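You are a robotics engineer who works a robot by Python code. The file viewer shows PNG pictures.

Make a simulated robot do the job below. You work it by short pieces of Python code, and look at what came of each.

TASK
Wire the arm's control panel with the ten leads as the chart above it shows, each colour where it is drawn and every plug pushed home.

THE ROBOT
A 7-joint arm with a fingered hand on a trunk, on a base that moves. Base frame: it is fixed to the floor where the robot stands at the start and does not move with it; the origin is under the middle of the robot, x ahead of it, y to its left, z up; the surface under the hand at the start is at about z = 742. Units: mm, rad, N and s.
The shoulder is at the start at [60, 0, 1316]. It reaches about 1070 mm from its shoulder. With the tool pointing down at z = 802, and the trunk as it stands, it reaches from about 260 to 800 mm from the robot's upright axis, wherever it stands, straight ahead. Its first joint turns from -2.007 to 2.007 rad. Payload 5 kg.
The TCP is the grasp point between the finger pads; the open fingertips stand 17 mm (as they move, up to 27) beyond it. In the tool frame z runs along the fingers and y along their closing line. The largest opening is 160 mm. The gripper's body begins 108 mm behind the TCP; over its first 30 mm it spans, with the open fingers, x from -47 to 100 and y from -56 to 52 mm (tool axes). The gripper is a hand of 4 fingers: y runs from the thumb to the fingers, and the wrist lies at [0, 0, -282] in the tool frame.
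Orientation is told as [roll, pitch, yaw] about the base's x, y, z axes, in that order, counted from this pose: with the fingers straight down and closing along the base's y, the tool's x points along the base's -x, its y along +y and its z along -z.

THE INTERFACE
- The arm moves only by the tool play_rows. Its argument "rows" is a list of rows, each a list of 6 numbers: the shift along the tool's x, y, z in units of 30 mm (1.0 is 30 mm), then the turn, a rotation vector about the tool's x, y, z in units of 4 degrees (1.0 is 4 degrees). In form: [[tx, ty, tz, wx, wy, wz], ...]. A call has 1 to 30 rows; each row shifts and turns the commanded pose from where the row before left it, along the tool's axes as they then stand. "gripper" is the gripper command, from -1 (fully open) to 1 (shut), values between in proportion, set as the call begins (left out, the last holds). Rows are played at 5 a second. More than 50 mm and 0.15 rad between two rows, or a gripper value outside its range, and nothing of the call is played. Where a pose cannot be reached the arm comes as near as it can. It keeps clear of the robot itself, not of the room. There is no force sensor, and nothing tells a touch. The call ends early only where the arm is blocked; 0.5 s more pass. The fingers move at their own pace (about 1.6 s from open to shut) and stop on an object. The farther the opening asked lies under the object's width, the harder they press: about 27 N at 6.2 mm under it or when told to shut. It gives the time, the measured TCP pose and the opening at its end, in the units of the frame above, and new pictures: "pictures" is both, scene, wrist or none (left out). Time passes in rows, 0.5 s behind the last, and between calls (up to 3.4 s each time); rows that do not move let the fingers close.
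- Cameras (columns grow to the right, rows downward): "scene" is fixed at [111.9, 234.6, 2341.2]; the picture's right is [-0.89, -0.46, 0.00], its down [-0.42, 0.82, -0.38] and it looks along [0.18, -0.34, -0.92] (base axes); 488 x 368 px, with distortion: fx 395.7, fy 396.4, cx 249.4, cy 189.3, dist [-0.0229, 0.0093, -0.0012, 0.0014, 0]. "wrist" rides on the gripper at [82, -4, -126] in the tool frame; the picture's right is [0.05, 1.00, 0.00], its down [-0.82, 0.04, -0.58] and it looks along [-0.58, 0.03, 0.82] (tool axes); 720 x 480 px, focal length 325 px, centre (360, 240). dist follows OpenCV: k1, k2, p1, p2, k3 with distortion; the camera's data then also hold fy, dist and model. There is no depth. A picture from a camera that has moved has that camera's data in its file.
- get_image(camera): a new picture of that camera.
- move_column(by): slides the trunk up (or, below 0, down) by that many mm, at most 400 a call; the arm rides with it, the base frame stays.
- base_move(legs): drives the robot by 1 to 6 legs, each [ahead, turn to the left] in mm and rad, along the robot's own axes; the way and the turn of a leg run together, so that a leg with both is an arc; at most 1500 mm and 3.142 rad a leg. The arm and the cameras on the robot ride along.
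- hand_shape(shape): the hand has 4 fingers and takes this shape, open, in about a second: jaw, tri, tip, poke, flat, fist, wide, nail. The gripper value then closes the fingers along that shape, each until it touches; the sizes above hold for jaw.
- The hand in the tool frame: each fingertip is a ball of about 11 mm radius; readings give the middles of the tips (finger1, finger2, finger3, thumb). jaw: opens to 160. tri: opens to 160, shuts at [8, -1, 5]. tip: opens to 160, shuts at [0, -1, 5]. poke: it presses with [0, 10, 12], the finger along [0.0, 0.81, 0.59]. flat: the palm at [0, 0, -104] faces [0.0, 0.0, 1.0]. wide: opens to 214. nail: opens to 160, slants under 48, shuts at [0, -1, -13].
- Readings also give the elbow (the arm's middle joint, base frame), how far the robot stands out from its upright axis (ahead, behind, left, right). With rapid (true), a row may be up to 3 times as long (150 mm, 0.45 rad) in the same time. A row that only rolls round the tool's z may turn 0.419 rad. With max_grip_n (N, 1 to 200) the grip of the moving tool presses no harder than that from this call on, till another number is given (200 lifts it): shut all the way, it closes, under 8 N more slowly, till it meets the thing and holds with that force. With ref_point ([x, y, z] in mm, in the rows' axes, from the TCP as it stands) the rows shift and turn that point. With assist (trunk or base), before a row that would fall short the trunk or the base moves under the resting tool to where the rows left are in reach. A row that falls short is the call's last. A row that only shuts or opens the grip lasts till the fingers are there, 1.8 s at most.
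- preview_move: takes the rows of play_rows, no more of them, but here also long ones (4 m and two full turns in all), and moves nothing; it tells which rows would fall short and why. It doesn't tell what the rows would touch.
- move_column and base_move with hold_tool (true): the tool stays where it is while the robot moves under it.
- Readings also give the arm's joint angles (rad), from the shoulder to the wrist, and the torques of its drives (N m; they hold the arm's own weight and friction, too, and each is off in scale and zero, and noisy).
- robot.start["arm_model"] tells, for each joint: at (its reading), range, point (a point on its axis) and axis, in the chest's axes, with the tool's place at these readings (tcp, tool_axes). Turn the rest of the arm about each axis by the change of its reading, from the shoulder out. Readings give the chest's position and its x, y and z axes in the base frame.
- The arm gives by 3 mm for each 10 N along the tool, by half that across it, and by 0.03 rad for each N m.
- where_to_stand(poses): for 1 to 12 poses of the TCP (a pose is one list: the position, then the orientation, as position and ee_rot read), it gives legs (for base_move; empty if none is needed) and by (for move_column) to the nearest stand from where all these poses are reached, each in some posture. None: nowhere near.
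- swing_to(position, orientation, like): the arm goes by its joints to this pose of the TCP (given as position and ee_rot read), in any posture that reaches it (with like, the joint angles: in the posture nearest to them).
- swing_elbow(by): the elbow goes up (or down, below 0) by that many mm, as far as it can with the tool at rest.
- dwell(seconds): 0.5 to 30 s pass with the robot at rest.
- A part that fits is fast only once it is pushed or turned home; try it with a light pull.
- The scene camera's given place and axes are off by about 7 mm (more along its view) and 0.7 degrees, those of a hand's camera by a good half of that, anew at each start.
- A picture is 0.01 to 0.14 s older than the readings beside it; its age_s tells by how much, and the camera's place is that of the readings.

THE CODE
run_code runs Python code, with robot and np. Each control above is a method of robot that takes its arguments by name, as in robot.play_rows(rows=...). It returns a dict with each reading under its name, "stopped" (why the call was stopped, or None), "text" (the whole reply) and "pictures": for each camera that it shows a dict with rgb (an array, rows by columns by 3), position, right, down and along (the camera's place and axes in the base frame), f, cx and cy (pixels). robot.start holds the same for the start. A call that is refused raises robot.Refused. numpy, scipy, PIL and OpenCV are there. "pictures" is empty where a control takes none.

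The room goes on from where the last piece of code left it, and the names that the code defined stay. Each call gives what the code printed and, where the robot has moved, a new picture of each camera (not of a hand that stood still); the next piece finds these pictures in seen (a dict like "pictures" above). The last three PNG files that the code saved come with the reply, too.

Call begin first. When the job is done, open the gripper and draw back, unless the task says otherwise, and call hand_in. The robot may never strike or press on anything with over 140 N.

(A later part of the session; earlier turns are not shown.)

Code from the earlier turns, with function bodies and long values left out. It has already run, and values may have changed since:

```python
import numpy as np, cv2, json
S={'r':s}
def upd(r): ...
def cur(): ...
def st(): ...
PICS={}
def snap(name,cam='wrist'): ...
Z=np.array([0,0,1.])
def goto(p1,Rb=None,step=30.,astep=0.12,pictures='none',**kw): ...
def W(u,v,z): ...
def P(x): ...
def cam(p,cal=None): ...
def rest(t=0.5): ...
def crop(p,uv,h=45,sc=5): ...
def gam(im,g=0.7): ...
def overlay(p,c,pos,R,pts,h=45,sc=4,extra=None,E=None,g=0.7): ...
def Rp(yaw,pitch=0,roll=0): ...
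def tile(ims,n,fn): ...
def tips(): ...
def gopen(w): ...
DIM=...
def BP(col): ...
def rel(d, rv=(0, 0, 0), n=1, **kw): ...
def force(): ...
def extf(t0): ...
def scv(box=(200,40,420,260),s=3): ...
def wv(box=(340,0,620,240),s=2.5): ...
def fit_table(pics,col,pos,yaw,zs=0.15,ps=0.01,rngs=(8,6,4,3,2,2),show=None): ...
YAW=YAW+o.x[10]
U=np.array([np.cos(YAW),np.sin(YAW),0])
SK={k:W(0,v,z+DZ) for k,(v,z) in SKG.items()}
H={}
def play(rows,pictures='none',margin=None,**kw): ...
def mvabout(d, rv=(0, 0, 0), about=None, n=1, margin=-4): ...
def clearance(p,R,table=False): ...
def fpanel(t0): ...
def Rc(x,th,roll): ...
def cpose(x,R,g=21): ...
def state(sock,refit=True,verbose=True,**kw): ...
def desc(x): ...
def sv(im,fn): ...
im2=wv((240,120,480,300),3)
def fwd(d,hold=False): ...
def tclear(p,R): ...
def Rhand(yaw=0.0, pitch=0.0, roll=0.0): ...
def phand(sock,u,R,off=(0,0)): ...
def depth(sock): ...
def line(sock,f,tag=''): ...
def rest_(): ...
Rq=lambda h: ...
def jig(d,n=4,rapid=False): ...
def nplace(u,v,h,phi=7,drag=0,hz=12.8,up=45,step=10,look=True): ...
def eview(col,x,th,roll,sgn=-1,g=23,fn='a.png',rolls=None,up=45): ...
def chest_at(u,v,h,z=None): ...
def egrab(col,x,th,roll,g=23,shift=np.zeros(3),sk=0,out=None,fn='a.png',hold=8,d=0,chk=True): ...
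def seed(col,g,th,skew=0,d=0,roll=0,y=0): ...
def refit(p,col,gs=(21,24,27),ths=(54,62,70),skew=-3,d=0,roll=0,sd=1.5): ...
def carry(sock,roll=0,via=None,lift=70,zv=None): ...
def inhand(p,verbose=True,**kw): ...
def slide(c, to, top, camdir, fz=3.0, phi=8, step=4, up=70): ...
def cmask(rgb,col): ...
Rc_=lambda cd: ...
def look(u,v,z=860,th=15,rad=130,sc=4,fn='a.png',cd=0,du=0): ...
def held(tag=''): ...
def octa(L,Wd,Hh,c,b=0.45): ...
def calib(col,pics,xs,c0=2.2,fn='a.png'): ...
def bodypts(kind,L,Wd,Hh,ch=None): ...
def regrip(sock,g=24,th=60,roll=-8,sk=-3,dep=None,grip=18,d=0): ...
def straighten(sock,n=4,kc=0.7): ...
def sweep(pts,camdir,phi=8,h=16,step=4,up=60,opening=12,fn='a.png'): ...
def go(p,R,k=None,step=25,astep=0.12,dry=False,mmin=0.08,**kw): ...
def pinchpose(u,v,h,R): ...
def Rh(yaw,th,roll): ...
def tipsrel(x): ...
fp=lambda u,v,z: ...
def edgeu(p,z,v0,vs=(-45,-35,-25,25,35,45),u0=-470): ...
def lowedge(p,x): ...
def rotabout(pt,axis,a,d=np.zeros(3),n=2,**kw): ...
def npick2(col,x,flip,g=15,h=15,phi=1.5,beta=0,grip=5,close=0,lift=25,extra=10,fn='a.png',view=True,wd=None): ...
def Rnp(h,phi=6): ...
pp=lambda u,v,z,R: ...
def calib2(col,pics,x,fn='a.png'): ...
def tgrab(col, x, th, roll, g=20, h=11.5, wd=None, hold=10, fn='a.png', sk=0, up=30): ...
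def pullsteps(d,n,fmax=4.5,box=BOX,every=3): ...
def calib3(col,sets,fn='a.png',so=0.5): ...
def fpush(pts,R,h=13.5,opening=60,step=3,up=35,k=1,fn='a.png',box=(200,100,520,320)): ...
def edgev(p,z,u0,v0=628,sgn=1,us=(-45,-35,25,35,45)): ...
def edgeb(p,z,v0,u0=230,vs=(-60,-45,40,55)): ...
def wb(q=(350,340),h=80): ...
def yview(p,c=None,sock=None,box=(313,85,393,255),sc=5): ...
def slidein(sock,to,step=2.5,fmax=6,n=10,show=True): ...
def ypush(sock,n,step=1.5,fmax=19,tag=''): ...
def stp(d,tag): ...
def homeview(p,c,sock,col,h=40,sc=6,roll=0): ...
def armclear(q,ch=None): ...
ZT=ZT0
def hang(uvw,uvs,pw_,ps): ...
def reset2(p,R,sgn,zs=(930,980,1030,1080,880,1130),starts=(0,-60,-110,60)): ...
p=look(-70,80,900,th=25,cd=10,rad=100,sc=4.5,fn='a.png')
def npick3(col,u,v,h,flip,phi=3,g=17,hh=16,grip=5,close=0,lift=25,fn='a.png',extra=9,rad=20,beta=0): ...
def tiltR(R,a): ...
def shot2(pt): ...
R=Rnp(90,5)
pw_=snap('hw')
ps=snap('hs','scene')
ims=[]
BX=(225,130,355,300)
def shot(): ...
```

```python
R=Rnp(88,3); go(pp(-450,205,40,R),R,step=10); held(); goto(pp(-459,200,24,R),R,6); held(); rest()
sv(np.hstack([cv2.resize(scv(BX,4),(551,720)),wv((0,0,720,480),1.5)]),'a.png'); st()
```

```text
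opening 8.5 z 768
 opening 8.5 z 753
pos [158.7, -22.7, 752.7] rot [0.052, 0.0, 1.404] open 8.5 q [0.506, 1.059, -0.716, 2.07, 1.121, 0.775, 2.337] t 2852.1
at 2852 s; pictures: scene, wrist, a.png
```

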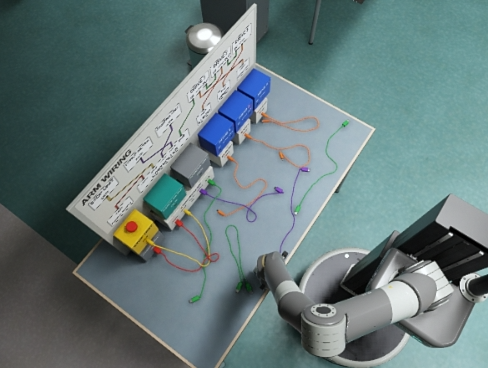

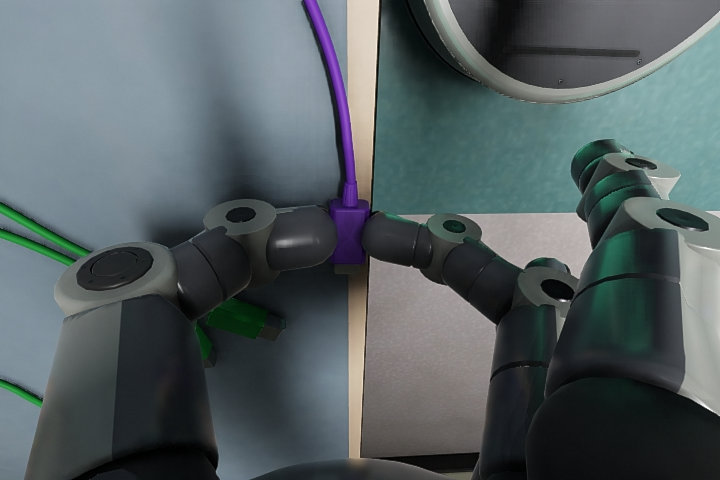

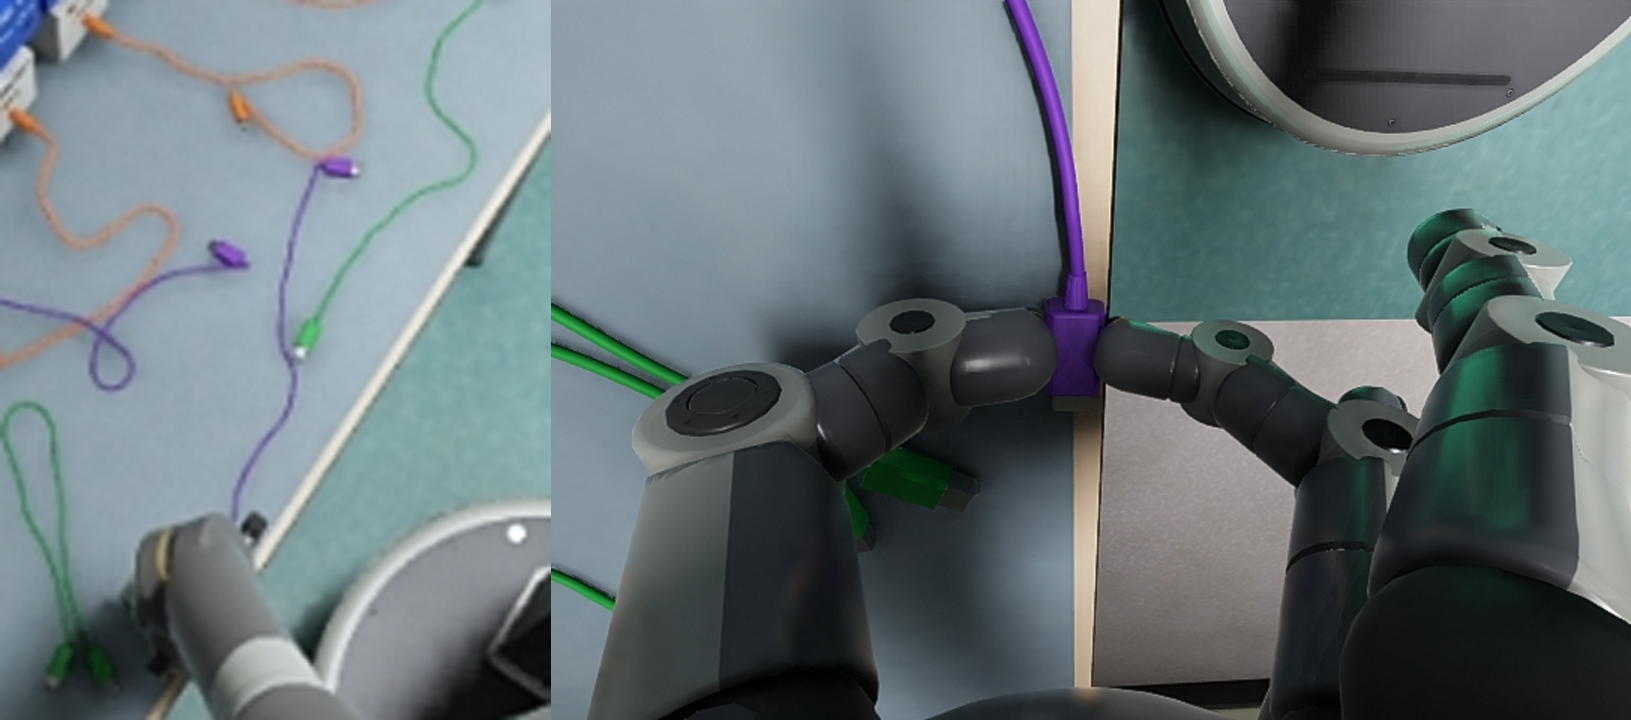

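```python
fwd(130,hold=True); held()
R=Rnp(88,3); goto(pp(-455,188,26,R),R,6)
R=Rnp(52,3); go(pp(-452,188,26,R),R,astep=0.08); i1=wv((200,0,520,320),1.5)
R=Rnp(88,3); go(pp(-459,190,24,R),R,astep=0.08); i2=wv((200,0,520,320),1.5); sv(np.hstack([i1,i2]),'a.png')
x=nplace(-460,192,88,phi=3,hz=15.5); print(desc(x), edgeu(PICS['pl'],ZT,200))
```

```text
base [-847.01   95.03] 89.2 None []
 opening 8.5 z 752
tips [ 8.8 18.1  7.9 17.6] [1.2 0.7 1.4]
plug purple P [-462.03  212.65  747.7 ] yaw 101.8 pitch,roll [-0.01  0.06] bias 0.15 n 84 med 0.14
(-462.0,212.6) h101.8 [-468.7 -468.6 -468.8 -468.5 -468.4 -468.5]
at 2866 s; pictures: scene, wrist, a.png, b.png
```

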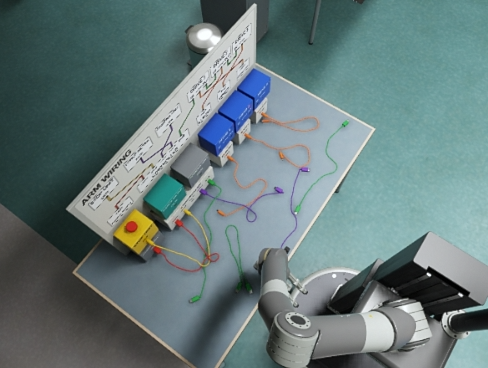

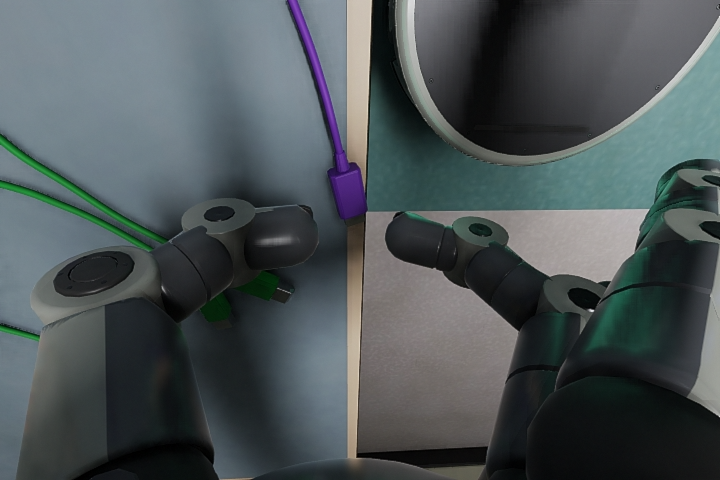

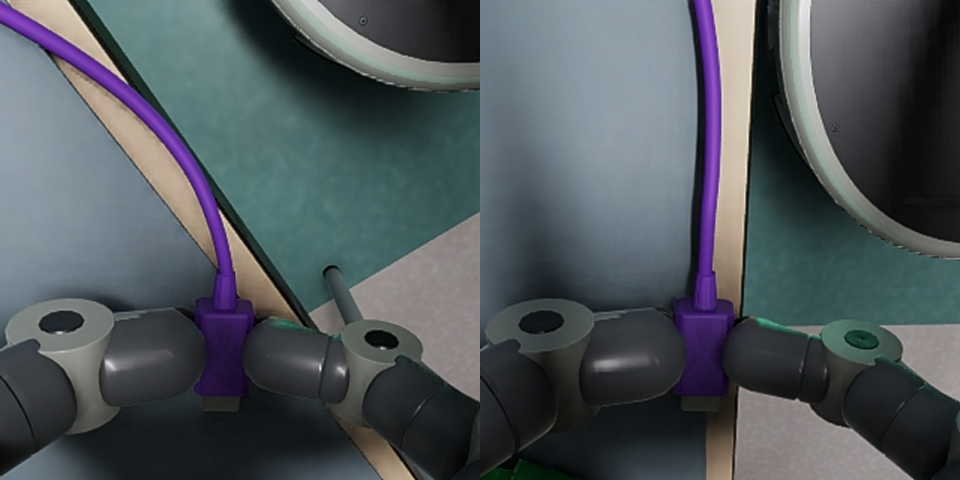

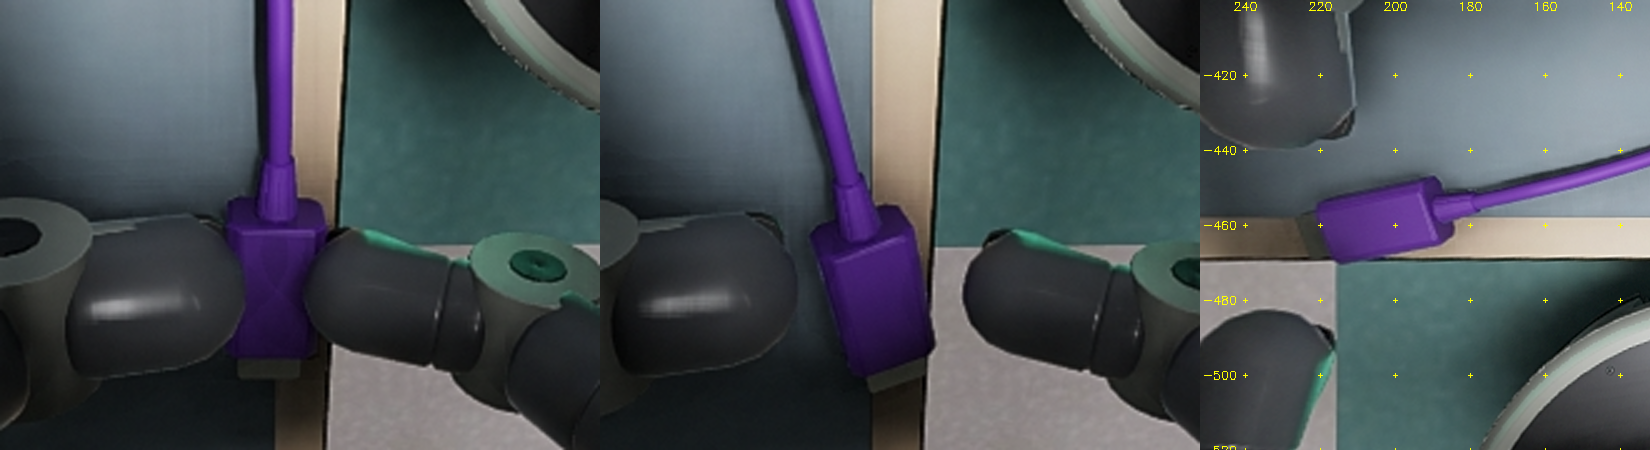

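```python
def ehover(col,x,th,roll,g=23.5,sk=-3,shift=np.zeros(3),up=16,fn='a.png',extra=16):
    wd=DIM[col][2]; play([[0]*6]*2,gripper=gopen(wd+extra),max_grip_n=3); ims=[]
    for dz in (60,up):
        y=x.copy(); y[4:]=0; y[3]+=np.radians(sk); R=Rc(y,th,roll); pg=cpose(x,R,g)+shift
        (go if dz==60 else goto)(pg+Z*dz,R,step=20); rest(); p=snap('eh')
        x=fit_table([p],col,x[:3],x[3],rngs=(10,8,6,4,3,2,2) if dz==60 else (6,4,3,2,2)); ims.append(overlay(p,cam(p),x[:3],Rp(*x[3:6]),BP(col),h=60))
    e=edgeu(p,ZT,P(x[:3])[1],vs=(30,40,50,-75,-85)); ax=P(x[:3]-g*Rp(x[3])[:,0]); print('edge',e,'axis at pinch',ax.round(1),'from edge %.1f'%(ax[0]-np.median(e)))
    tile(ims,2,fn); return x,float(ax[0]-np.median(e))
def egrab2(col,x,th,roll,g=23.5,sk=-3,shift=np.zeros(3),hold=9,fn='a.png',k=1,out=None,extra=14,lift=30):
    # k: which tip stands over the table (1 finger, 3 thumb)
    wd=DIM[col][2]; y=x.copy(); y[4:]=0; y[3]+=np.radians(sk); R=Rc(y,th,roll); x=x.copy(); x[4:]=0; pg=cpose(x,R,g)+shift; out=-U*.5 if out is None else out
    play([[0]*6]*2,gripper=gopen(wd+extra),max_grip_n=3)
    goto(pg+Z*14,R,10); rest(); t0=force()[1]; goto(pg+Z*5,R,4); f=extf(t0); ims=[]
    drop=abs(R[2,1])*extra/2      # the inner tip sinks by this much as it closes
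    for i in range(8):
        hk=tips()[k,2]-ZT; f=extf(t0)
        if f[2]>2.5: rel(Z*(1+drop)); break
        if hk<12.0+drop+.4: break
        rel(-Z*min(1.5,hk-12.0-drop))
    rest(); p=snap('e2'); print('tips',(tips()[:,2]-ZT).round(1),extf(t0).round(1),'drop %.1f'%drop)
    ims.append(overlay(p,cam(p),x[:3],Rp(*x[3:6]),BP(col),h=60))
    r=play([[0]*6]*4,gripper=1,max_grip_n=3)
    for i in range(3):
        r=play([[0]*6]*2); print(r['opening'],r['fingertips'][1],r['fingertips'][3],(tips()[[1,3],2]-ZT).round(1),extf(t0).round(1))
        if r['opening']<wd+2: break
        rel(Z*1.2)
    ims.append(gam(crop(snap('e3'),(355,205),60,4)))
    if r['opening']>wd+2 or r['opening']<wd-5: tile(ims,2,fn); raise RuntimeError('bad pinch')
    rel(Z*4+out*2,n=2); play([[0]*6]*2,gripper=1,max_grip_n=hold); rel(Z*lift+out*2,n=3); rest(); p=snap('h0'); print(S['r']['opening'],S['r']['fingertips'])
    ims.append(cv2.resize(refit(p,col,gs=(g-2,g+1),ths=(th-3,th+4),skew=-3,d=0.5),(480,480))); tile(ims,3,fn)
goto(cur()[0]+Z*180+U*60,cur()[1]); upd(robot.move_column(by=-30)); fwd(-340,hold=True); upd(robot.hand_shape(shape='tip'))
x0=x.copy(); x0[3]=YAW+np.radians(92); R=Rc(x0,58,-12); reset2(cpose(x0,R,23),R,-1)
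x,de=ehover('purple',x,58,-12,sk=-9)
```

```text
base [-853.6  -245.27] 89.3 None []
swung 1030 (np.float64(155.0), array([-463.,  -27.,  908.]), array([-251.,  192., 1030.]))
pos [153.8, -35.0, 1030.3] rot [0.447, 0.975, -1.34] open 159.4 q [1.164, 0.335, -0.037, 2.351, -1.079, -1.033, 2.087] t 2882.7
plug purple P [-461.35  213.58  747.7 ] yaw 101.6 pitch,roll [-0.   -0.03] bias -0.59 n 78 med 0.12
plug purple P [-461.22  214.59  747.7 ] yaw 102.2 pitch,roll [ 0.03 -0.06] bias -0.52 n 94 med 0.15
edge [-469.3 -469.3 -469.2 -469.3 -469.3] axis at pinch [-456.2  191.6  747.7] from edge 13.1
at 2891 s; pictures: scene, wrist, a.png
```

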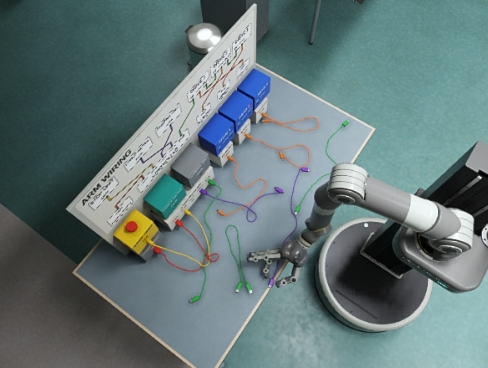

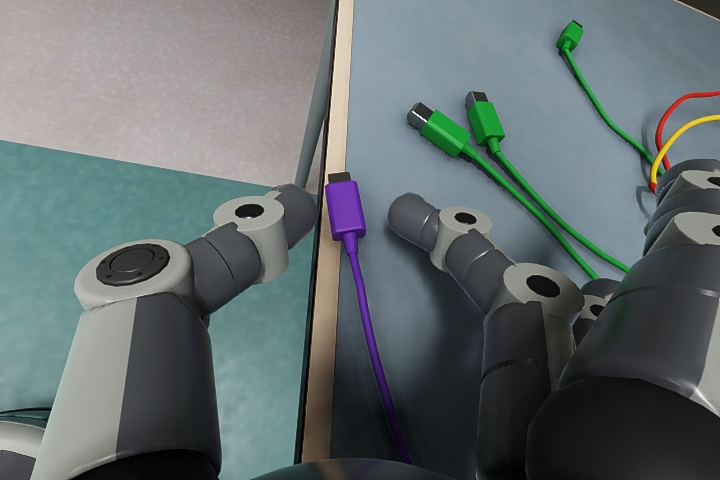

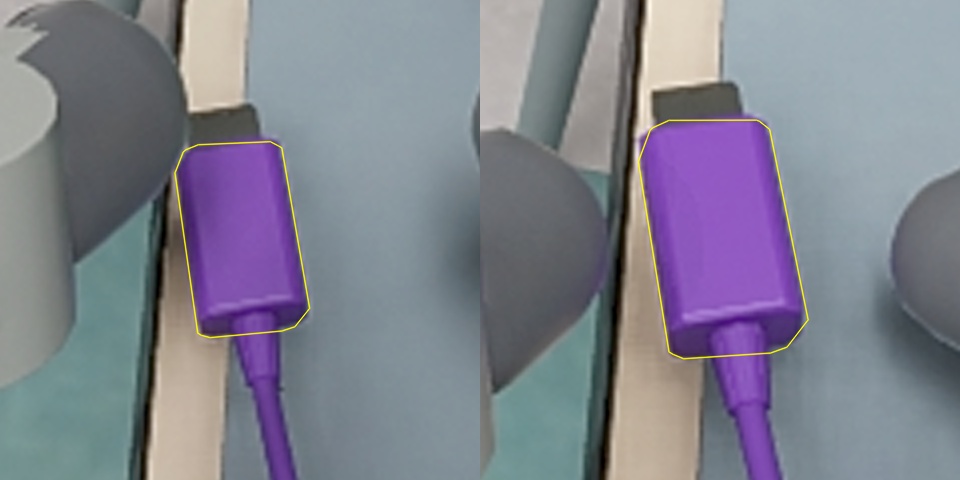

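```python
egrab2('purple',x,58,-12,g=23.5,sk=-10,shift=-U*(de-6.5),extra=19,hold=8)
```

```text
tips [72.9 12.6 21.4  0.2] [ 0.8  0.5 -1.5] drop 2.3
14.6 [-0.1, 19.3, 7.7] [-0.6, -19.3, 3.8] [12.1  4.2] [ 2.6 -0.3  3. ]
12.7 [[29.5, 107.8, -2.4], [0.4, 17.7, 6.7], [-29.9, 108.2, -2.2], [-0.6, -19.3, 3.8]]
[(0.11, np.float64(19.3)), (0.12, np.float64(19.3)), (0.13, np.float64(19.4)), (0.14, np.float64(19.4))]
   in hand: g 19.2 d 0.9 th 62.2 skew -12.6 y -0.7 [147, 73, -0.12, 0.11]
at 2901 s; pictures: scene, wrist, a.png
```

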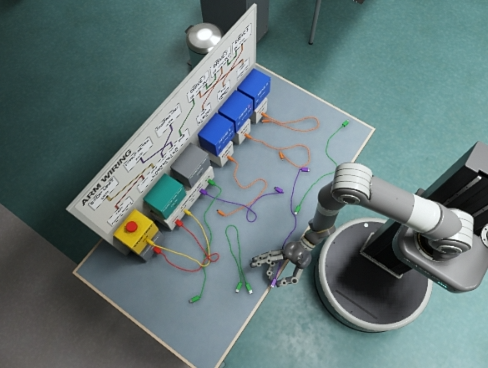

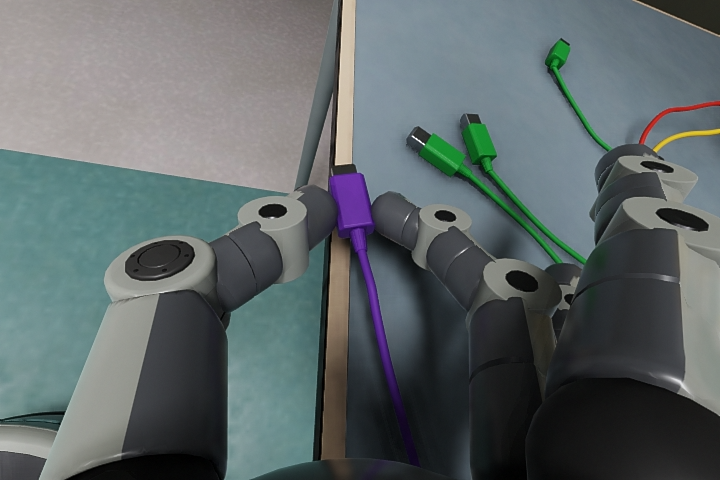

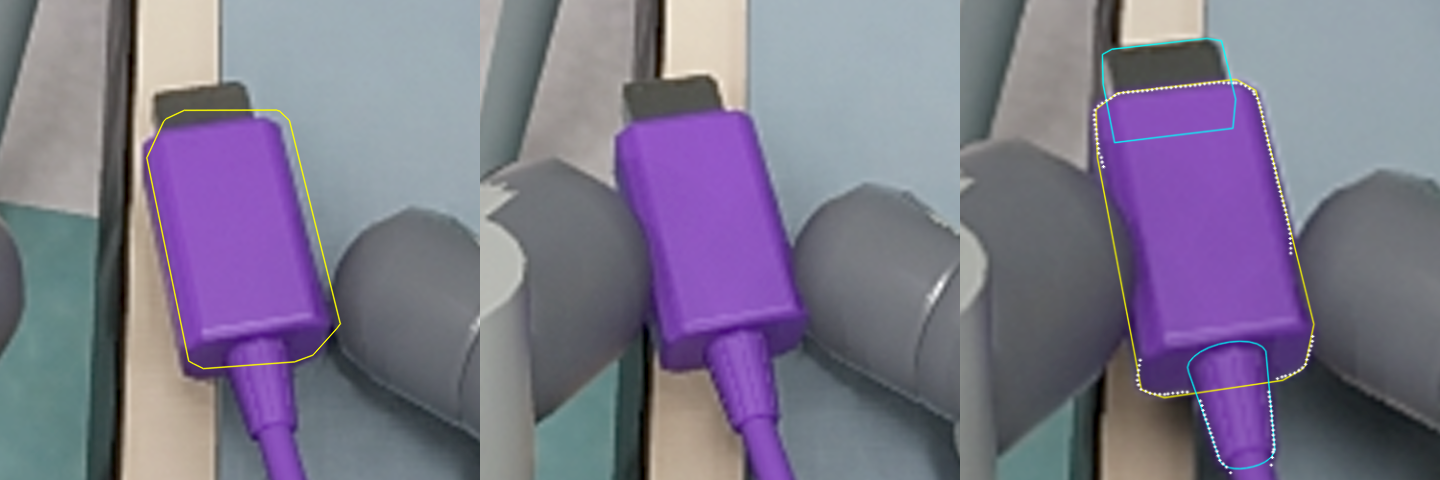

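```python
R=Rhand(roll=0); print('hand roll',np.degrees(np.arcsin(R[2,1])),clearance(phand('cc',9,R),R),tclear(phand('cc',9,R),R)[[10,12,16]])
rel(Z*80+U*15,n=6); held(); fwd(85,hold=True); held()
im=carry('cc',via=[(-330,140,900,50)],lift=30,zv=880)
sv(np.hstack([cv2.resize(im,(720,720)),wv((0,0,720,480),1.5)]),'a.png')
```

```text
hand roll 0.8508687787456065 (np.float64(12.262199426895268), np.int64(18), np.int64(1)) [14. 11. 42.]
 opening 12.7 z 865
base [-850.89 -160.38] 89.0 None []
 opening 12.7 z 865
   in hand: g 19.4 d 1.1 th 60.7 skew -11.2 y -0.2 [143, 76, -0.35, 0.13]
pos [546.8, -163.1, 789.4] rot [0.081, 1.069, 2.885] open 12.8 q [1.141, 1.246, 0.044, 1.36, 1.197, -0.841, 1.215] t 2917.5
tip [-23.18   0.17  -0.74] roll,up,left [-0.1  0.1 -0.2] idle -53.8 k 45 | g 19.3 d 1.1 th 61.0 skew -11.0 y -0.1 [149, 76, -0.32, 0.16]
tip [-4.8   1.07 -0.05] roll,up,left [-0.1 -1.  -0.3] idle -35.4 k 45 | g 19.2 d 0.8 th 62.1 skew -11.0 y -0.2 [147, 76, -0.28, 0.13]
tip [-4.84 -0.47 -0.18] roll,up,left [ 0.3 -0.9 -0.6] idle -35.5 k 45 | g 19.3 d 0.9 th 62.0 skew -10.7 y -0.5 [147, 75, -0.25, 0.15]
tip [-4.91 -0.41 -0.16] roll,up,left [ 0.2 -0.6 -0.5] idle -35.6 k 45 | g 19.3 d 1.0 th 61.7 skew -10.8 y -0.5 [148, 75, -0.26, 0.14]
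tip [-5.14 -0.16 -0.14] roll,up,left [ 0.  -1.2 -0.6] idle -35.8 k 45 | g 19.3 d 0.8 th 62.4 skew -10.7 y -0.5 [146, 75, -0.25, 0.12]
tip [-6.08 -0.01 -0.39] roll,up,left [ 0.3 -0.  -0.2] idle -36.6 k 45 | g 19.3 d 0.9 th 62.2 skew -10.6 y -0.5 [147, 75, -0.25, 0.15]
at 2920 s; pictures: scene, wrist, a.png
```

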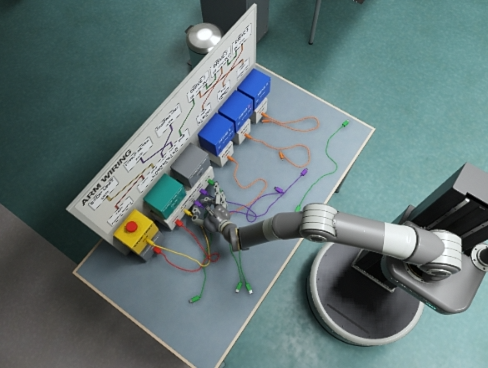

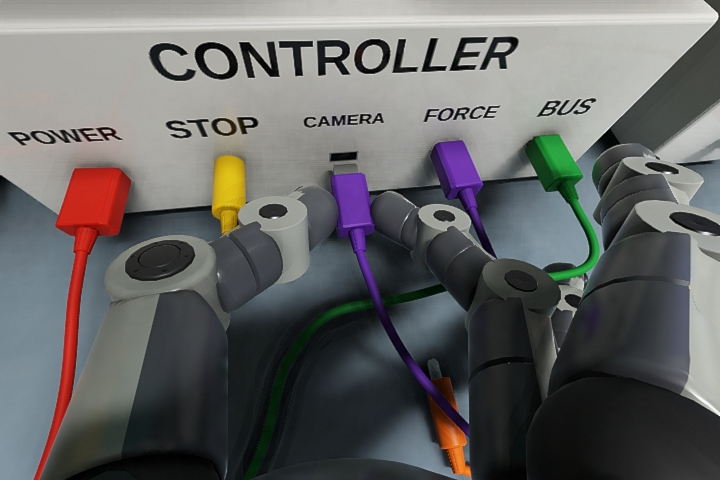

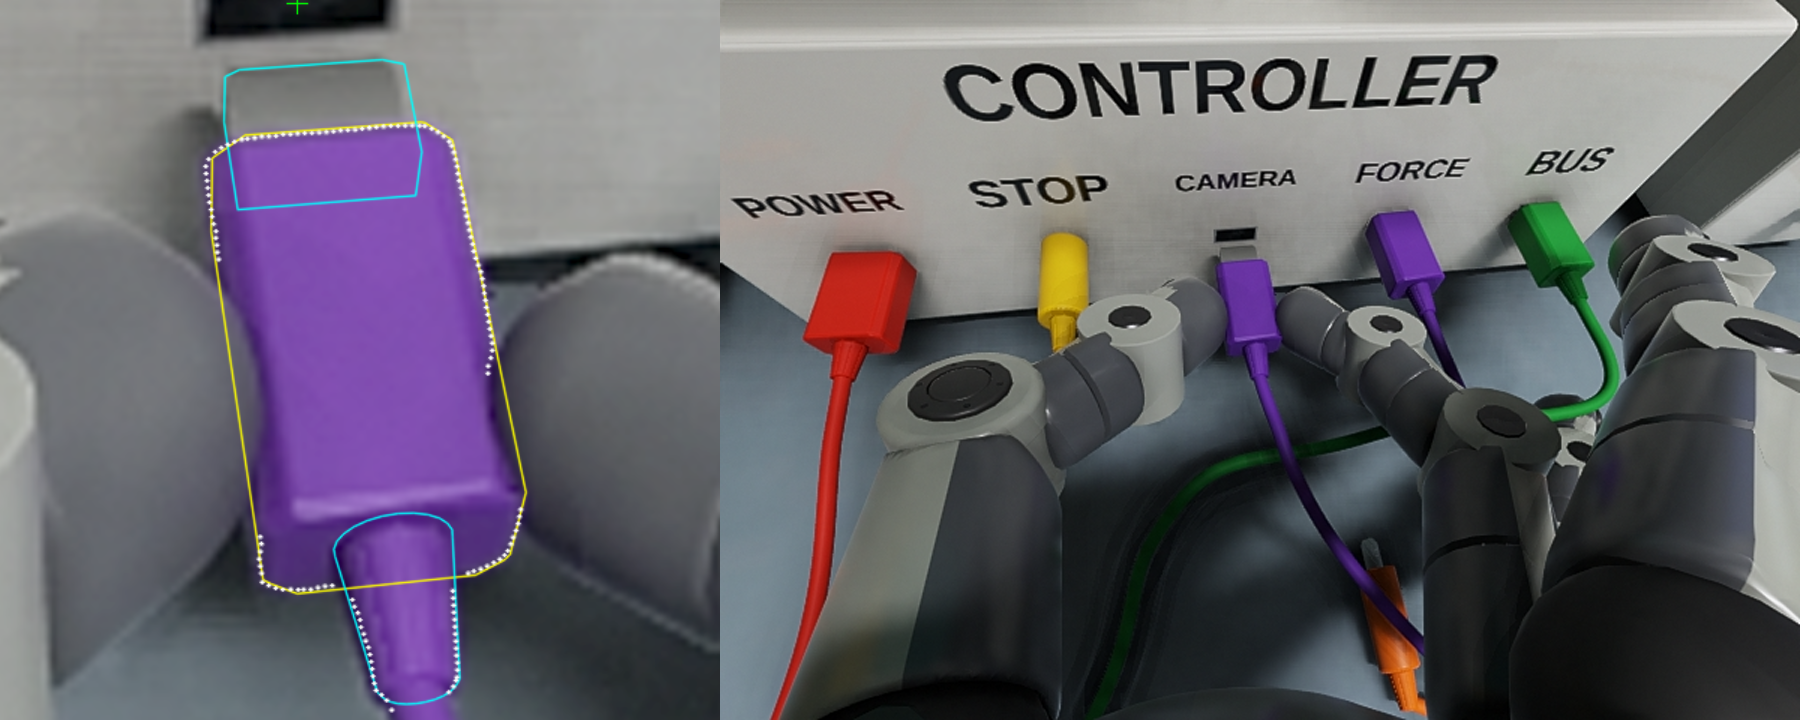

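```python
def enter2(sock,to=3.5,fmax=5,n=16,step=1.1,tol=0.35,off=(0,0)):
    ims=[]; H['t0']=(force()[1]+(rest(),force()[1])[1])/2; waits=0
    for i in range(n):
        e=H['e']-[0,*off]; out=e[0]<-0.4; lat=-0.7*e[1:]*(np.abs(e[1:])>0.2) if out else np.zeros(2); du=2.0 if e[0]<-4.2 else step
        if -2.4<e[0]<-0.4 and np.abs(e[1:]).max()>tol and waits<5: du=0 if e[0]<-1 else -0.5; waits+=1
        mvabout([du,*lat],margin=-3); ims.append(state(sock,verbose=False)); f=fpanel(H['t0']); line(sock,f)
        if depth(sock)>to or f[0]<-fmax: break
    tile(ims[-4:],4,'a.png'); return depth(sock)
enter2('cc')
```

```text
dep -3.5 e [-4.   0.2  0.8] ang [ 0.5  0.3 -0. ] idle -34 F [-1.9  0.   1.6] | g 19.3 d 1.0 th 61.9 skew -10.7 y -0.5 [147, 0.16
 dep -2.6 e [-2.9  0.6  0.3] ang [0.3 0.2 0. ] idle -33 F [-0.8  0.3  0.4] | g 19.3 d 0.9 th 62.0 skew -10.8 y -0.5 [147, 0.15
 dep -2.1 e [-2.2  0.2  0.1] ang [0.6 0.4 0. ] idle -33 F [-1.1 -0.2  0.6] | g 19.3 d 0.9 th 61.8 skew -10.8 y -0.5 [147, 0.15
 dep -0.4 e [-0.7  0.4  0.6] ang [ 0.5  1.5 -0.5] idle -31 F [-1.2  0.3  0.2] | g 19.0 d 0.9 th 60.7 skew -10.3 y -1.1 [144, 0.14
 dep -0.7 e [-0.9  1.1  0.5] ang [ 0.7  4.1 -2. ] idle -31 F [-1.9 -0.2  0.4] | g 19.0 d 1.0 th 58.1 skew -8.7 y -2.9 [134,  0.16
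 dep -0.9 e [-0.9  0.5  0.4] ang [ 0.1  4.  -1.2] idle -31 F [-0.3  0.6 -0.1] | g 19.1 d 1.0 th 58.2 skew -9.5 y -3.0 [135,  0.14
 dep -2.7 e [-2.2  0.4 -0.4] ang [ 0.3  2.7 -1.6] idle -33 F [-4.2 -0.1  2.8] | g 19.0 d 1.0 th 59.5 skew -9.1 y -3.0 [134,  0.17
 dep -1.2 e [-1.2 -0.   0.7] ang [ 0.3  4.4 -2. ] idle -32 F [ 2.3  0.6 -1.4] | g 19.2 d 1.0 th 57.8 skew -8.6 y -3.0 [134,  0.17
 dep -1.1 e [-1.3 -0.1  1.1] ang [ 0.5  5.4 -2. ] idle -32 F [-0.7  0.4  0.1] | g 19.1 d 1.2 th 56.7 skew -8.5 y -3.0 [134,  0.16
 dep -0.3 e [-1.7 -0.4  4. ] ang [ 1.7 15.8 -1. ] idle -31 F [-0.4  0.4 -0.4] | g 18.7 d 1.9 th 46.2 skew -8.9 y -2.9 [139,  0.14
 dep -0.1 e [-1.5  0.1  4.2] ang [ 2.1 19.7 -1.7] idle -30 F [-3.  -0.3  1. ] | g 18.4 d 1.4 th 42.3 skew -7.9 y -2.9 [141,  0.13
 dep -0.2 e [-1.2  0.   4. ] ang [ 2.9 26.7 -2.3] idle -29 F [-1.1  0.5  0.2] | g 18.6 d 1.7 th 35.4 skew -6.7 y -2.9 [138,  0.09
 dep -1.0 e [-0.5 -0.2  2.3] ang [ 3.9 29.  -1.6] idle -26 F [-1.1  1.1  0.6] | g 18.8 d 2.2 th 33.0 skew -7.1 y -3.1 [144,  0.11
 dep -1.1 e [-0.9 -0.2  2.7] ang [ 4.3 31.2 -2.2] idle -20 F [-0.4  0.9  1.1] | g 19.0 d 2.3 th 30.9 skew -6.3 y -2.8 [141,  0.11
 dep -1.3 e [-1.1 -0.2  2.7] ang [ 4.  32.9 -1.9] idle -19 F [-3.2  0.   3.4] | g 19.0 d 2.0 th 29.3 skew -6.5 y -2.7 [141,  0.11
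 dep -1.5 e [-1.4 -0.2  2.9] ang [ 3.5 36.3 -1.3] idle -17 F [-8.6 -1.   7.9] | g 19.0 d 1.7 th 25.8 skew -6.4 y -2.4 [140,  0.09
at 2931 s; pictures: scene, wrist, a.png
```

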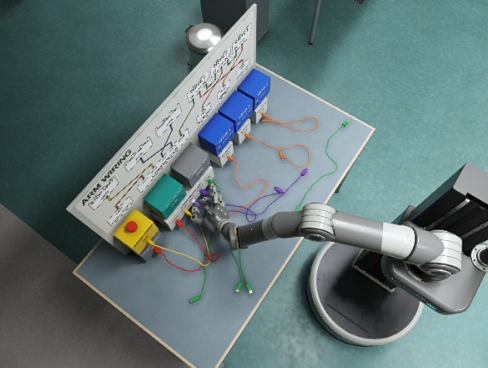

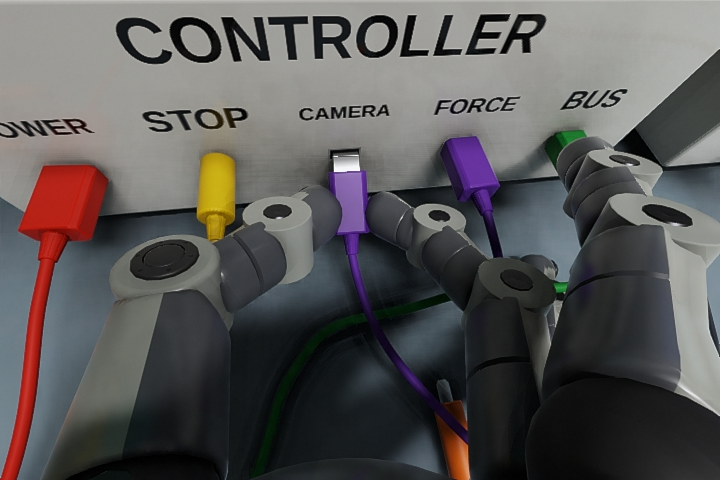

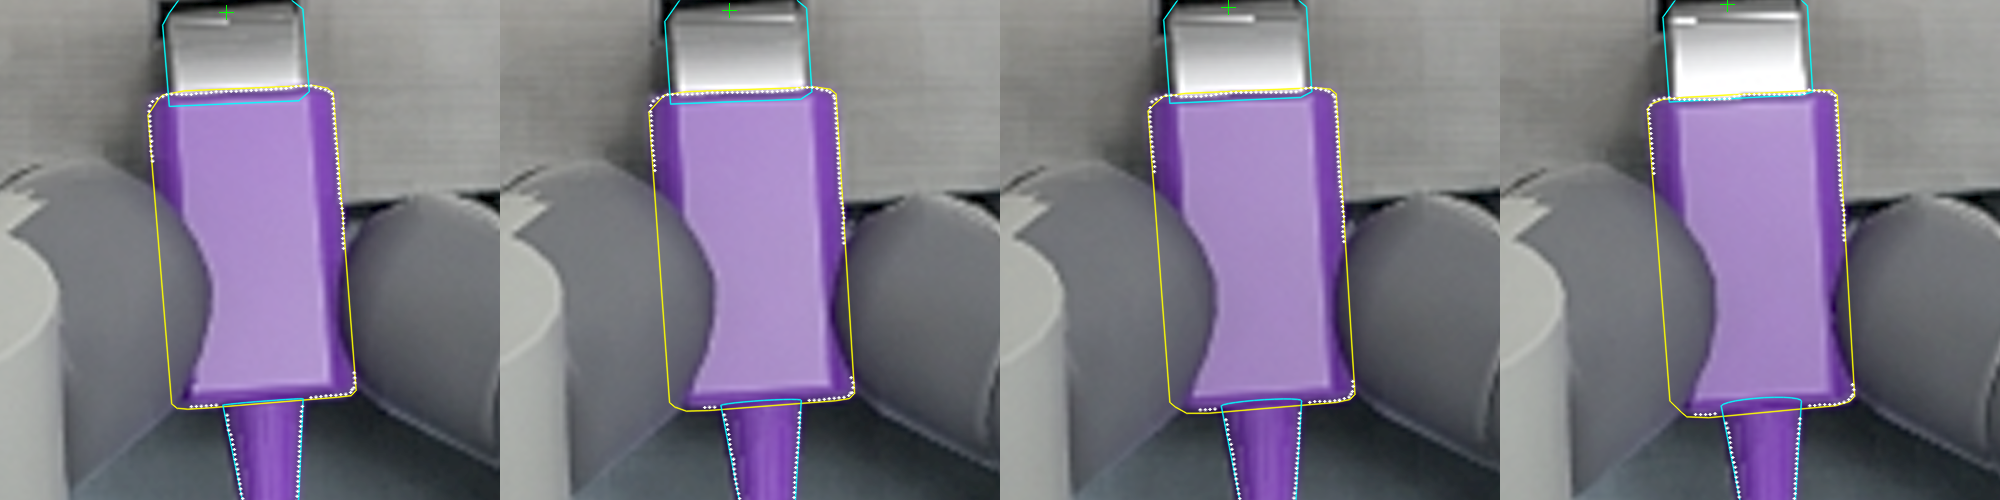

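```python
ims=[]
for i in range(12):
    a=np.radians(H['ang'][1])
    if a<np.radians(1.5): break
    dz=min(2.5,28*a); mvabout([-dz*np.tan(a)*0.9-(0.8 if i<2 else 0),0,dz],margin=-6); ims.append(state('cc',verbose=False,rngs=(7,5,3,2,2))); line('cc',fpanel(H['t0']))
tile(ims[-4:],4,'a.png')
```

```text
dep -1.4 e [-1.5 -0.2  3.2] ang [ 3.3 35.5 -1.4] idle -18 F [-2.1  0.5  2.7] | g 19.1 d 1.9 th 26.5 skew -6.5 y -2.5 [139,  0.09
 dep -1.4 e [-1.4 -0.4  3. ] ang [ 3.7 30.2 -1.9] idle -20 F [-1.8 -0.5  2.9] | g 19.2 d 2.4 th 31.9 skew -6.7 y -2.6 [139,  0.11
 dep -2.1 e [-3.2 -0.5  4.4] ang [ 2.8 30.4 -2.7] idle -24 F [ 2.4  0.5 -0.6] | g 19.1 d 1.8 th 31.6 skew -6.1 y -2.7 [141,  0.12
 dep -1.9 e [-3.2 -0.7  4.6] ang [ 3.8 27.  -2.8] idle -29 F [ 0.  -0.   0.6] | g 18.9 d 2.3 th 35.1 skew -6.3 y -2.7 [149,  0.1
 dep -0.0 e [-5.3  0.1  9.8] ang [ 2.6 30.  -2.4] idle -32 F [-0.9 -0.4  0.5] | g 18.7 d 1.7 th 32.1 skew -6.3 y -2.8 [146,  0.09
 dep -0.1 e [-5.7 -0.6 10.2] ang [ 3.7 26.7 -2.9] idle -34 F [ 0.7 -0.   0. ] | g 18.8 d 2.0 th 35.4 skew -6.3 y -2.8 [150,  0.1
 dep 0.6 e [-7.5 -0.2 13.4] ang [ 2.7 29.9 -2.5] idle -35 F [-0.8  0.1  0.3] | g 18.7 d 1.7 th 32.2 skew -6.3 y -2.8 [146,  0.09
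 dep 1.3 e [-8.9 -0.1 16.2] ang [ 2.3 29.8 -2.5] idle -36 F [ 0.5  0.3 -0.5] | g 18.7 d 1.6 th 32.3 skew -6.3 y -2.8 [148,  0.09
 dep 1.8 e [-9.6 -0.5 17.7] ang [ 3.3 27.4 -2.9] idle -38 F [ 0.4  0.4 -0.2] | g 18.9 d 2.2 th 34.7 skew -6.2 y -2.8 [149,  0.08
 dep 3.0 e [-11.8   0.   22.1] ang [ 2.3 29.7 -2.6] idle -39 F [-1.8 -0.3  1.4] | g 18.7 d 1.7 th 32.4 skew -6.2 y -2.8 [148,  0.09
 dep 3.3 e [-11.7  -0.7  22.3] ang [ 3.2 27.4 -2.9] idle -40 F [ 1.6  0.7 -1.1] | g 18.8 d 2.1 th 34.7 skew -6.1 y -2.8 [149,  0.09
 dep 4.0 e [-14.1  -0.2  26.4] ang [ 2.1 29.8 -2.7] idle -41 F [ 0.   0.6 -0.1] | g 18.7 d 1.6 th 32.3 skew -6.2 y -2.8 [147,  0.08
at 2938 s; pictures: scene, wrist, a.png
```

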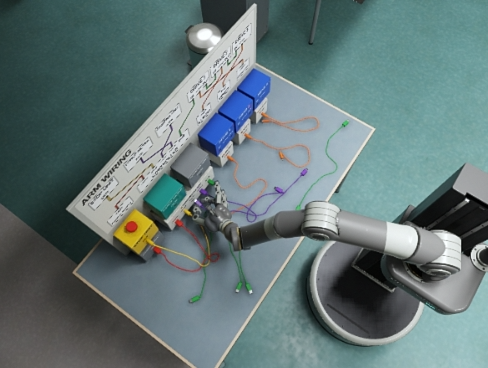

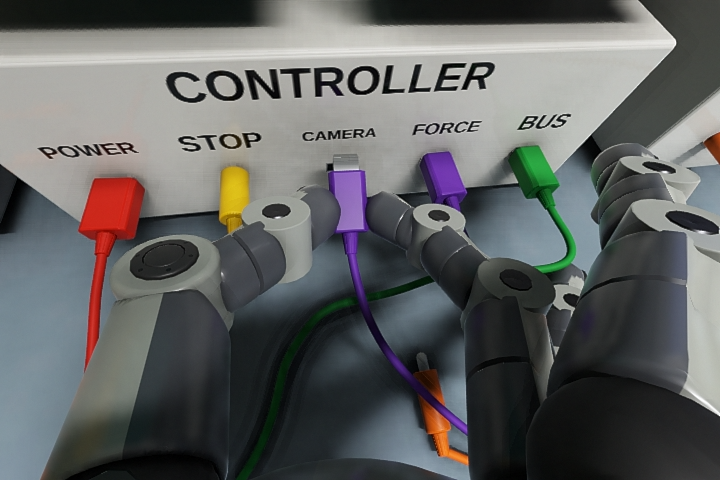

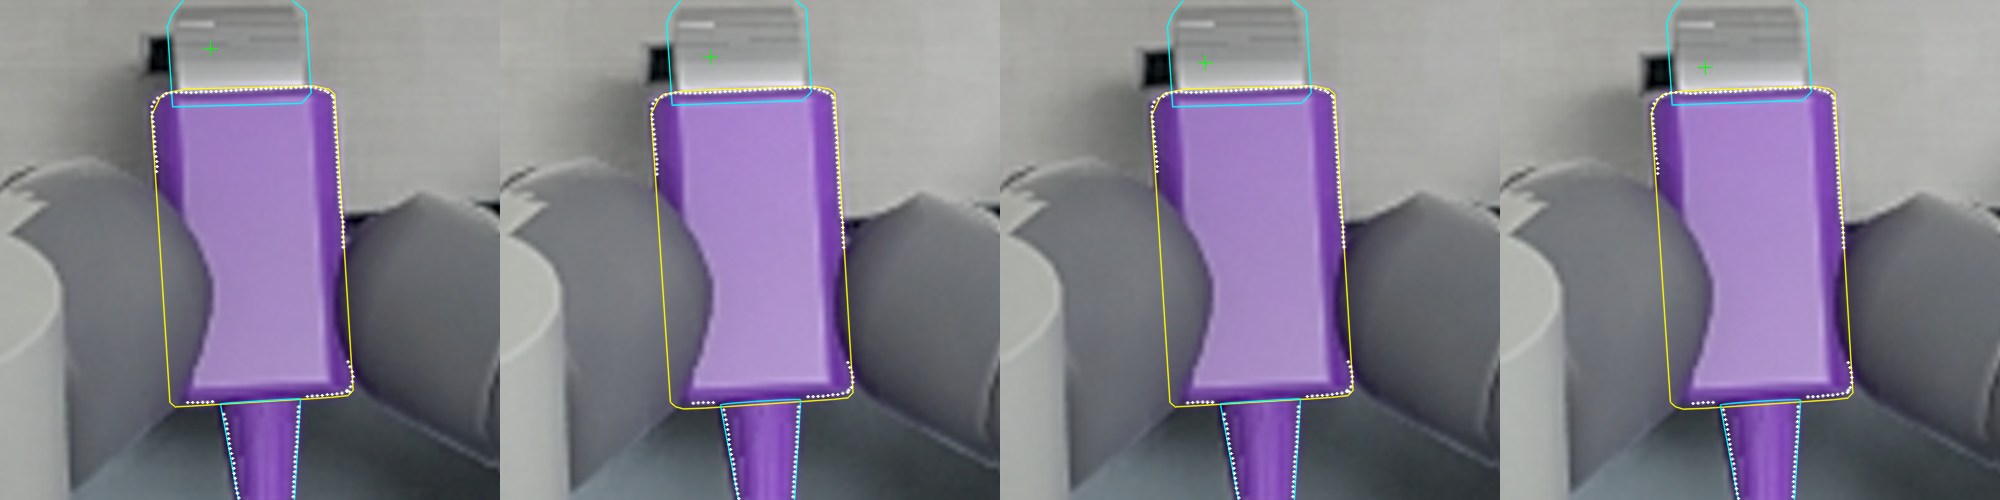

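```python
SK['und']=W(0,55,881)
R=cur()[1]; state('und',verbose=False); d=np.array([-15,0,-12])-H['e']; mvabout(d,margin=-3,n=8); rest(); state('und')
mvabout(np.array([-4,0,-11])-H['e'],margin=-3,n=3); state('und'); H['t0']=force()[1]
mvabout(np.array([4,0,-9])-H['e'],margin=-3,n=3); state('und'); print(fpanel(H['t0'])); ims=[wv((240,60,480,300),2)]
for i in range(14):
    if H['ang'][1]<2.5: break
    mvabout([-0.3 if H['e'][0]>5 else 0,0,min(2.5,0.4+28*np.radians(H['ang'][1]-1.5))],margin=-3); state('und',verbose=False,rngs=(7,5,3,2,2)); f=fpanel(H['t0']); print(H['e'].round(1),H['ang'].round(1),f,H['txt'])
    if np.abs(f).max()>7: break
ims.append(wv((240,60,480,300),2)); tile(ims,2,'a.png')
```

```text
tip [-15.45  -0.04 -12.02] roll,up,left [ 1.3 29.9 -2.7] idle -42.5 k 36 | g 18.7 d 1.6 th 32.1 skew -6.1 y -2.8 [126, 81, -0.27, 0.09]
tip [ -3.49   0.34 -13.02] roll,up,left [ 2.5 27.3 -2.9] idle -31.3 k 27 | g 18.8 d 1.9 th 34.6 skew -6.2 y -2.8 [121, 82, -0.28, 0.14]
tip [ 4.31 -0.07 -7.88] roll,up,left [ 3.1 29.5 -2.6] idle -23.1 k 14 | g 18.9 d 2.0 th 32.6 skew -6.2 y -2.8 [131, 82, -0.39, 0.09]
[-1.7 -0.8  0.5]
[ 4.7  0.3 -5.4] [ 3.4 29.8 -2.6] [-1.2 -0.1  0.6] g 18.9 d 2.1 th 32.2 skew -6.2 y -2.8 [133, 82, -0.39, 0.09]
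[ 5.   0.3 -2.2] [ 3.4 30.3 -2.5] [-1.5 -0.5  0.9] g 18.9 d 2.1 th 31.8 skew -6.2 y -2.8 [137, 82, -0.39, 0.08]
[ 4.2 -0.2 -0.3] [ 3.1 30.2 -2.6] [-0.4 -0.1  0.3] g 18.9 d 2.1 th 31.8 skew -6.2 y -2.8 [137, 82, -0.39, 0.09]
[3.4 0.5 2.3] [ 3.  30.3 -2.5] [-2.3 -0.1  1. ] g 18.9 d 2.2 th 31.7 skew -6.2 y -2.8 [136, 81, -0.39, 0.1]
[1.7 0.5 6.7] [ 0.3 33.5 -1.9] [-1.8 -0.2  0.1] g 18.5 d 0.8 th 28.4 skew -6.4 y -2.8 [138, 81, -0.36, 0.11]
[ 0.7  0.8 10.6] [-1.6 34.8 -1.6] [-3.5 -0.4  0.7] g 18.0 d 0.1 th 27.0 skew -6.4 y -2.7 [139, 80, -0.36, 0.2]
[ 0.9  0.7 12.9] [-2.8 36.2 -1.3] [-2.3 -0.2  0.6] g 17.5 d 0.7 th 25.6 skew -6.5 y -2.6 [136, 74, -0.34, 0.19]
[ 0.8  0.7 14.1] [-3.9 36.8 -1.2] [ 0.3  0.3 -0.9] g 17.1 d 1.0 th 25.0 skew -6.6 y -2.5 [135, 72, -0.4, 0.18]
[-0.6  0.8 18.6] [-6.3 41.6 -0.2] [-4.3 -0.9  2.3] g 16.6 d 1.6 th 20.1 skew -6.7 y -2.3 [105, 45, -0.5, 0.23]
[-5.3  2.4 25.9] [-8.3 50.2  4.1] [-3.1 -0.4  0.4] g 17.2 d -0.4 th 11.1 skew -8.0 y -2.4 [78, 20, -0.2, 0.18]
[-5.   3.  28.3] [-9.3 49.9  5.1] [-3.3 -0.5  0.4] g 17.2 d -0.5 th 11.2 skew -8.7 y -2.6 [77, 17, -0.15, 0.36]
[-9.4  4.2 33.7] [-10.8  58.4  11.8] [-2.7  0.   0.9] g 17.2 d -1.0 th 1.9 skew -10.0 y -2.7 [72, 14, -0.05, 0.46]
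[-10.7   5.4  36.4] [-12.   59.9  14.5] [-3.7 -0.5  1.5] g 16.9 d -1.3 th -0.1 skew -10.8 y -2.8 [71, 13, -0.08, 0.41]
[-9.5  5.6 37.2] [-13.4  55.1  13.4] [-3.6 -0.1  1. ] g 16.6 d -1.0 th 4.7 skew -12.0 y -2.8 [65, 12, -0.11, 0.21]
at 2952 s; pictures: scene, wrist, a.png
```

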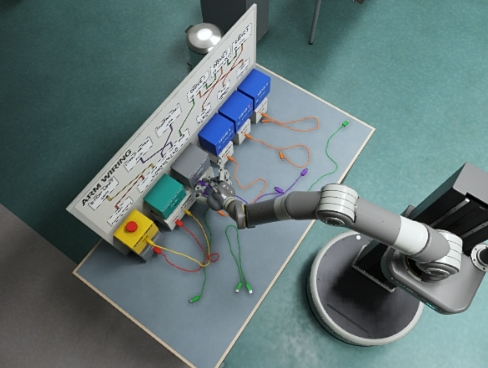

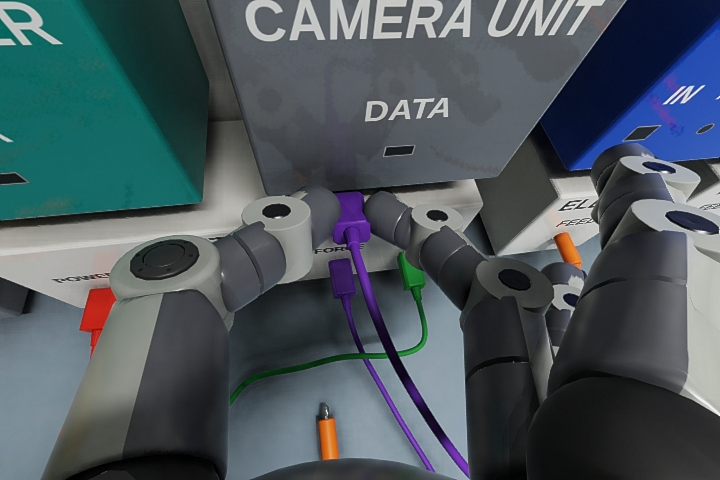

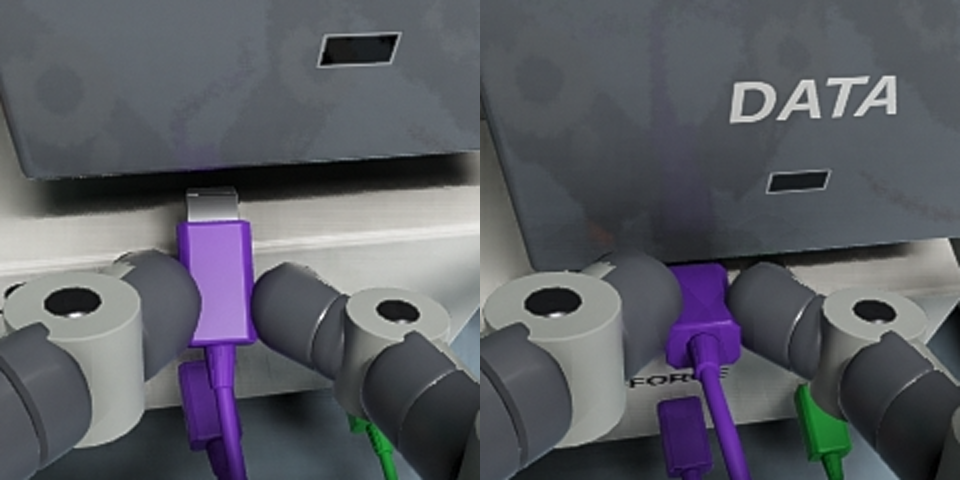

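```python
p=snap('rf'); im=refit(p,'purple',gs=(17,20),ths=(72,80,88,96),skew=-7,d=1); im2=state('und'); tile([im,im2],2,'a.png'); print(S['r']['opening'])
```

```text
[(10.1, np.float64(17.0)), (10.1, np.float64(17.0)), (10.1, np.float64(17.0)), (10.1, np.float64(17.0)), (10.1, np.float64(20.0)), (10.1, np.float64(20.0)), (10.1, np.float64(20.0)), (10.1, np.float64(20.0))]
   in hand: g 17.0 d 1.0 th 72.0 skew -3.4 y -0.9 [0, 0, -0.15, 9]
tip [ 2.38 -4.61 10.69] roll,up,left [-1.5 -9.6 -8.8] idle -24.2 k 17 | g 17.0 d 1.0 th 72.0 skew -2.3 y -0.9 [0, 0, -0.15, 9]
Traceback (most recent call last):
  File "code355", line 1, in <module>
    p=snap('rf'); im=refit(p,'purple',gs=(17,20),ths=(72,80,88,96),skew=-7,d=1); im2=state('und'); tile([im,im2],2,'a.png'); print(S['r']['opening'])
                                                                                     ~~~~~^^^^^^^
  File "code83", line 46, in state
    if H['fit']['n']<25: raise RuntimeError('plug not seen')
                         ^^^^^^^^^^^^^^^^^^^^^^^^^^^^^^^^^^^
RuntimeError: plug not seen
at 2956 s; pictures: none, as the robot has not moved
```

```python
p=snap('rf'); sv(np.hstack([cv2.resize(p['rgb'],None,fx=1.3,fy=1.3),cv2.resize(gam(crop(p,(352,215),50,6)),(624,624))]),'a.png'); print(S['r']['opening'],S['r']['fingertips']); r=upd(robot.dwell(seconds=0.5)); print(r['opening'])
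```

```text
8.5 [[30.1, 107.0, -1.8], [-0.2, 14.1, 5.5], [-29.9, 106.8, -1.7], [-0.1, -18.1, 4.4]]
0.0
at 2956 s; pictures: scene, wrist, a.png
```

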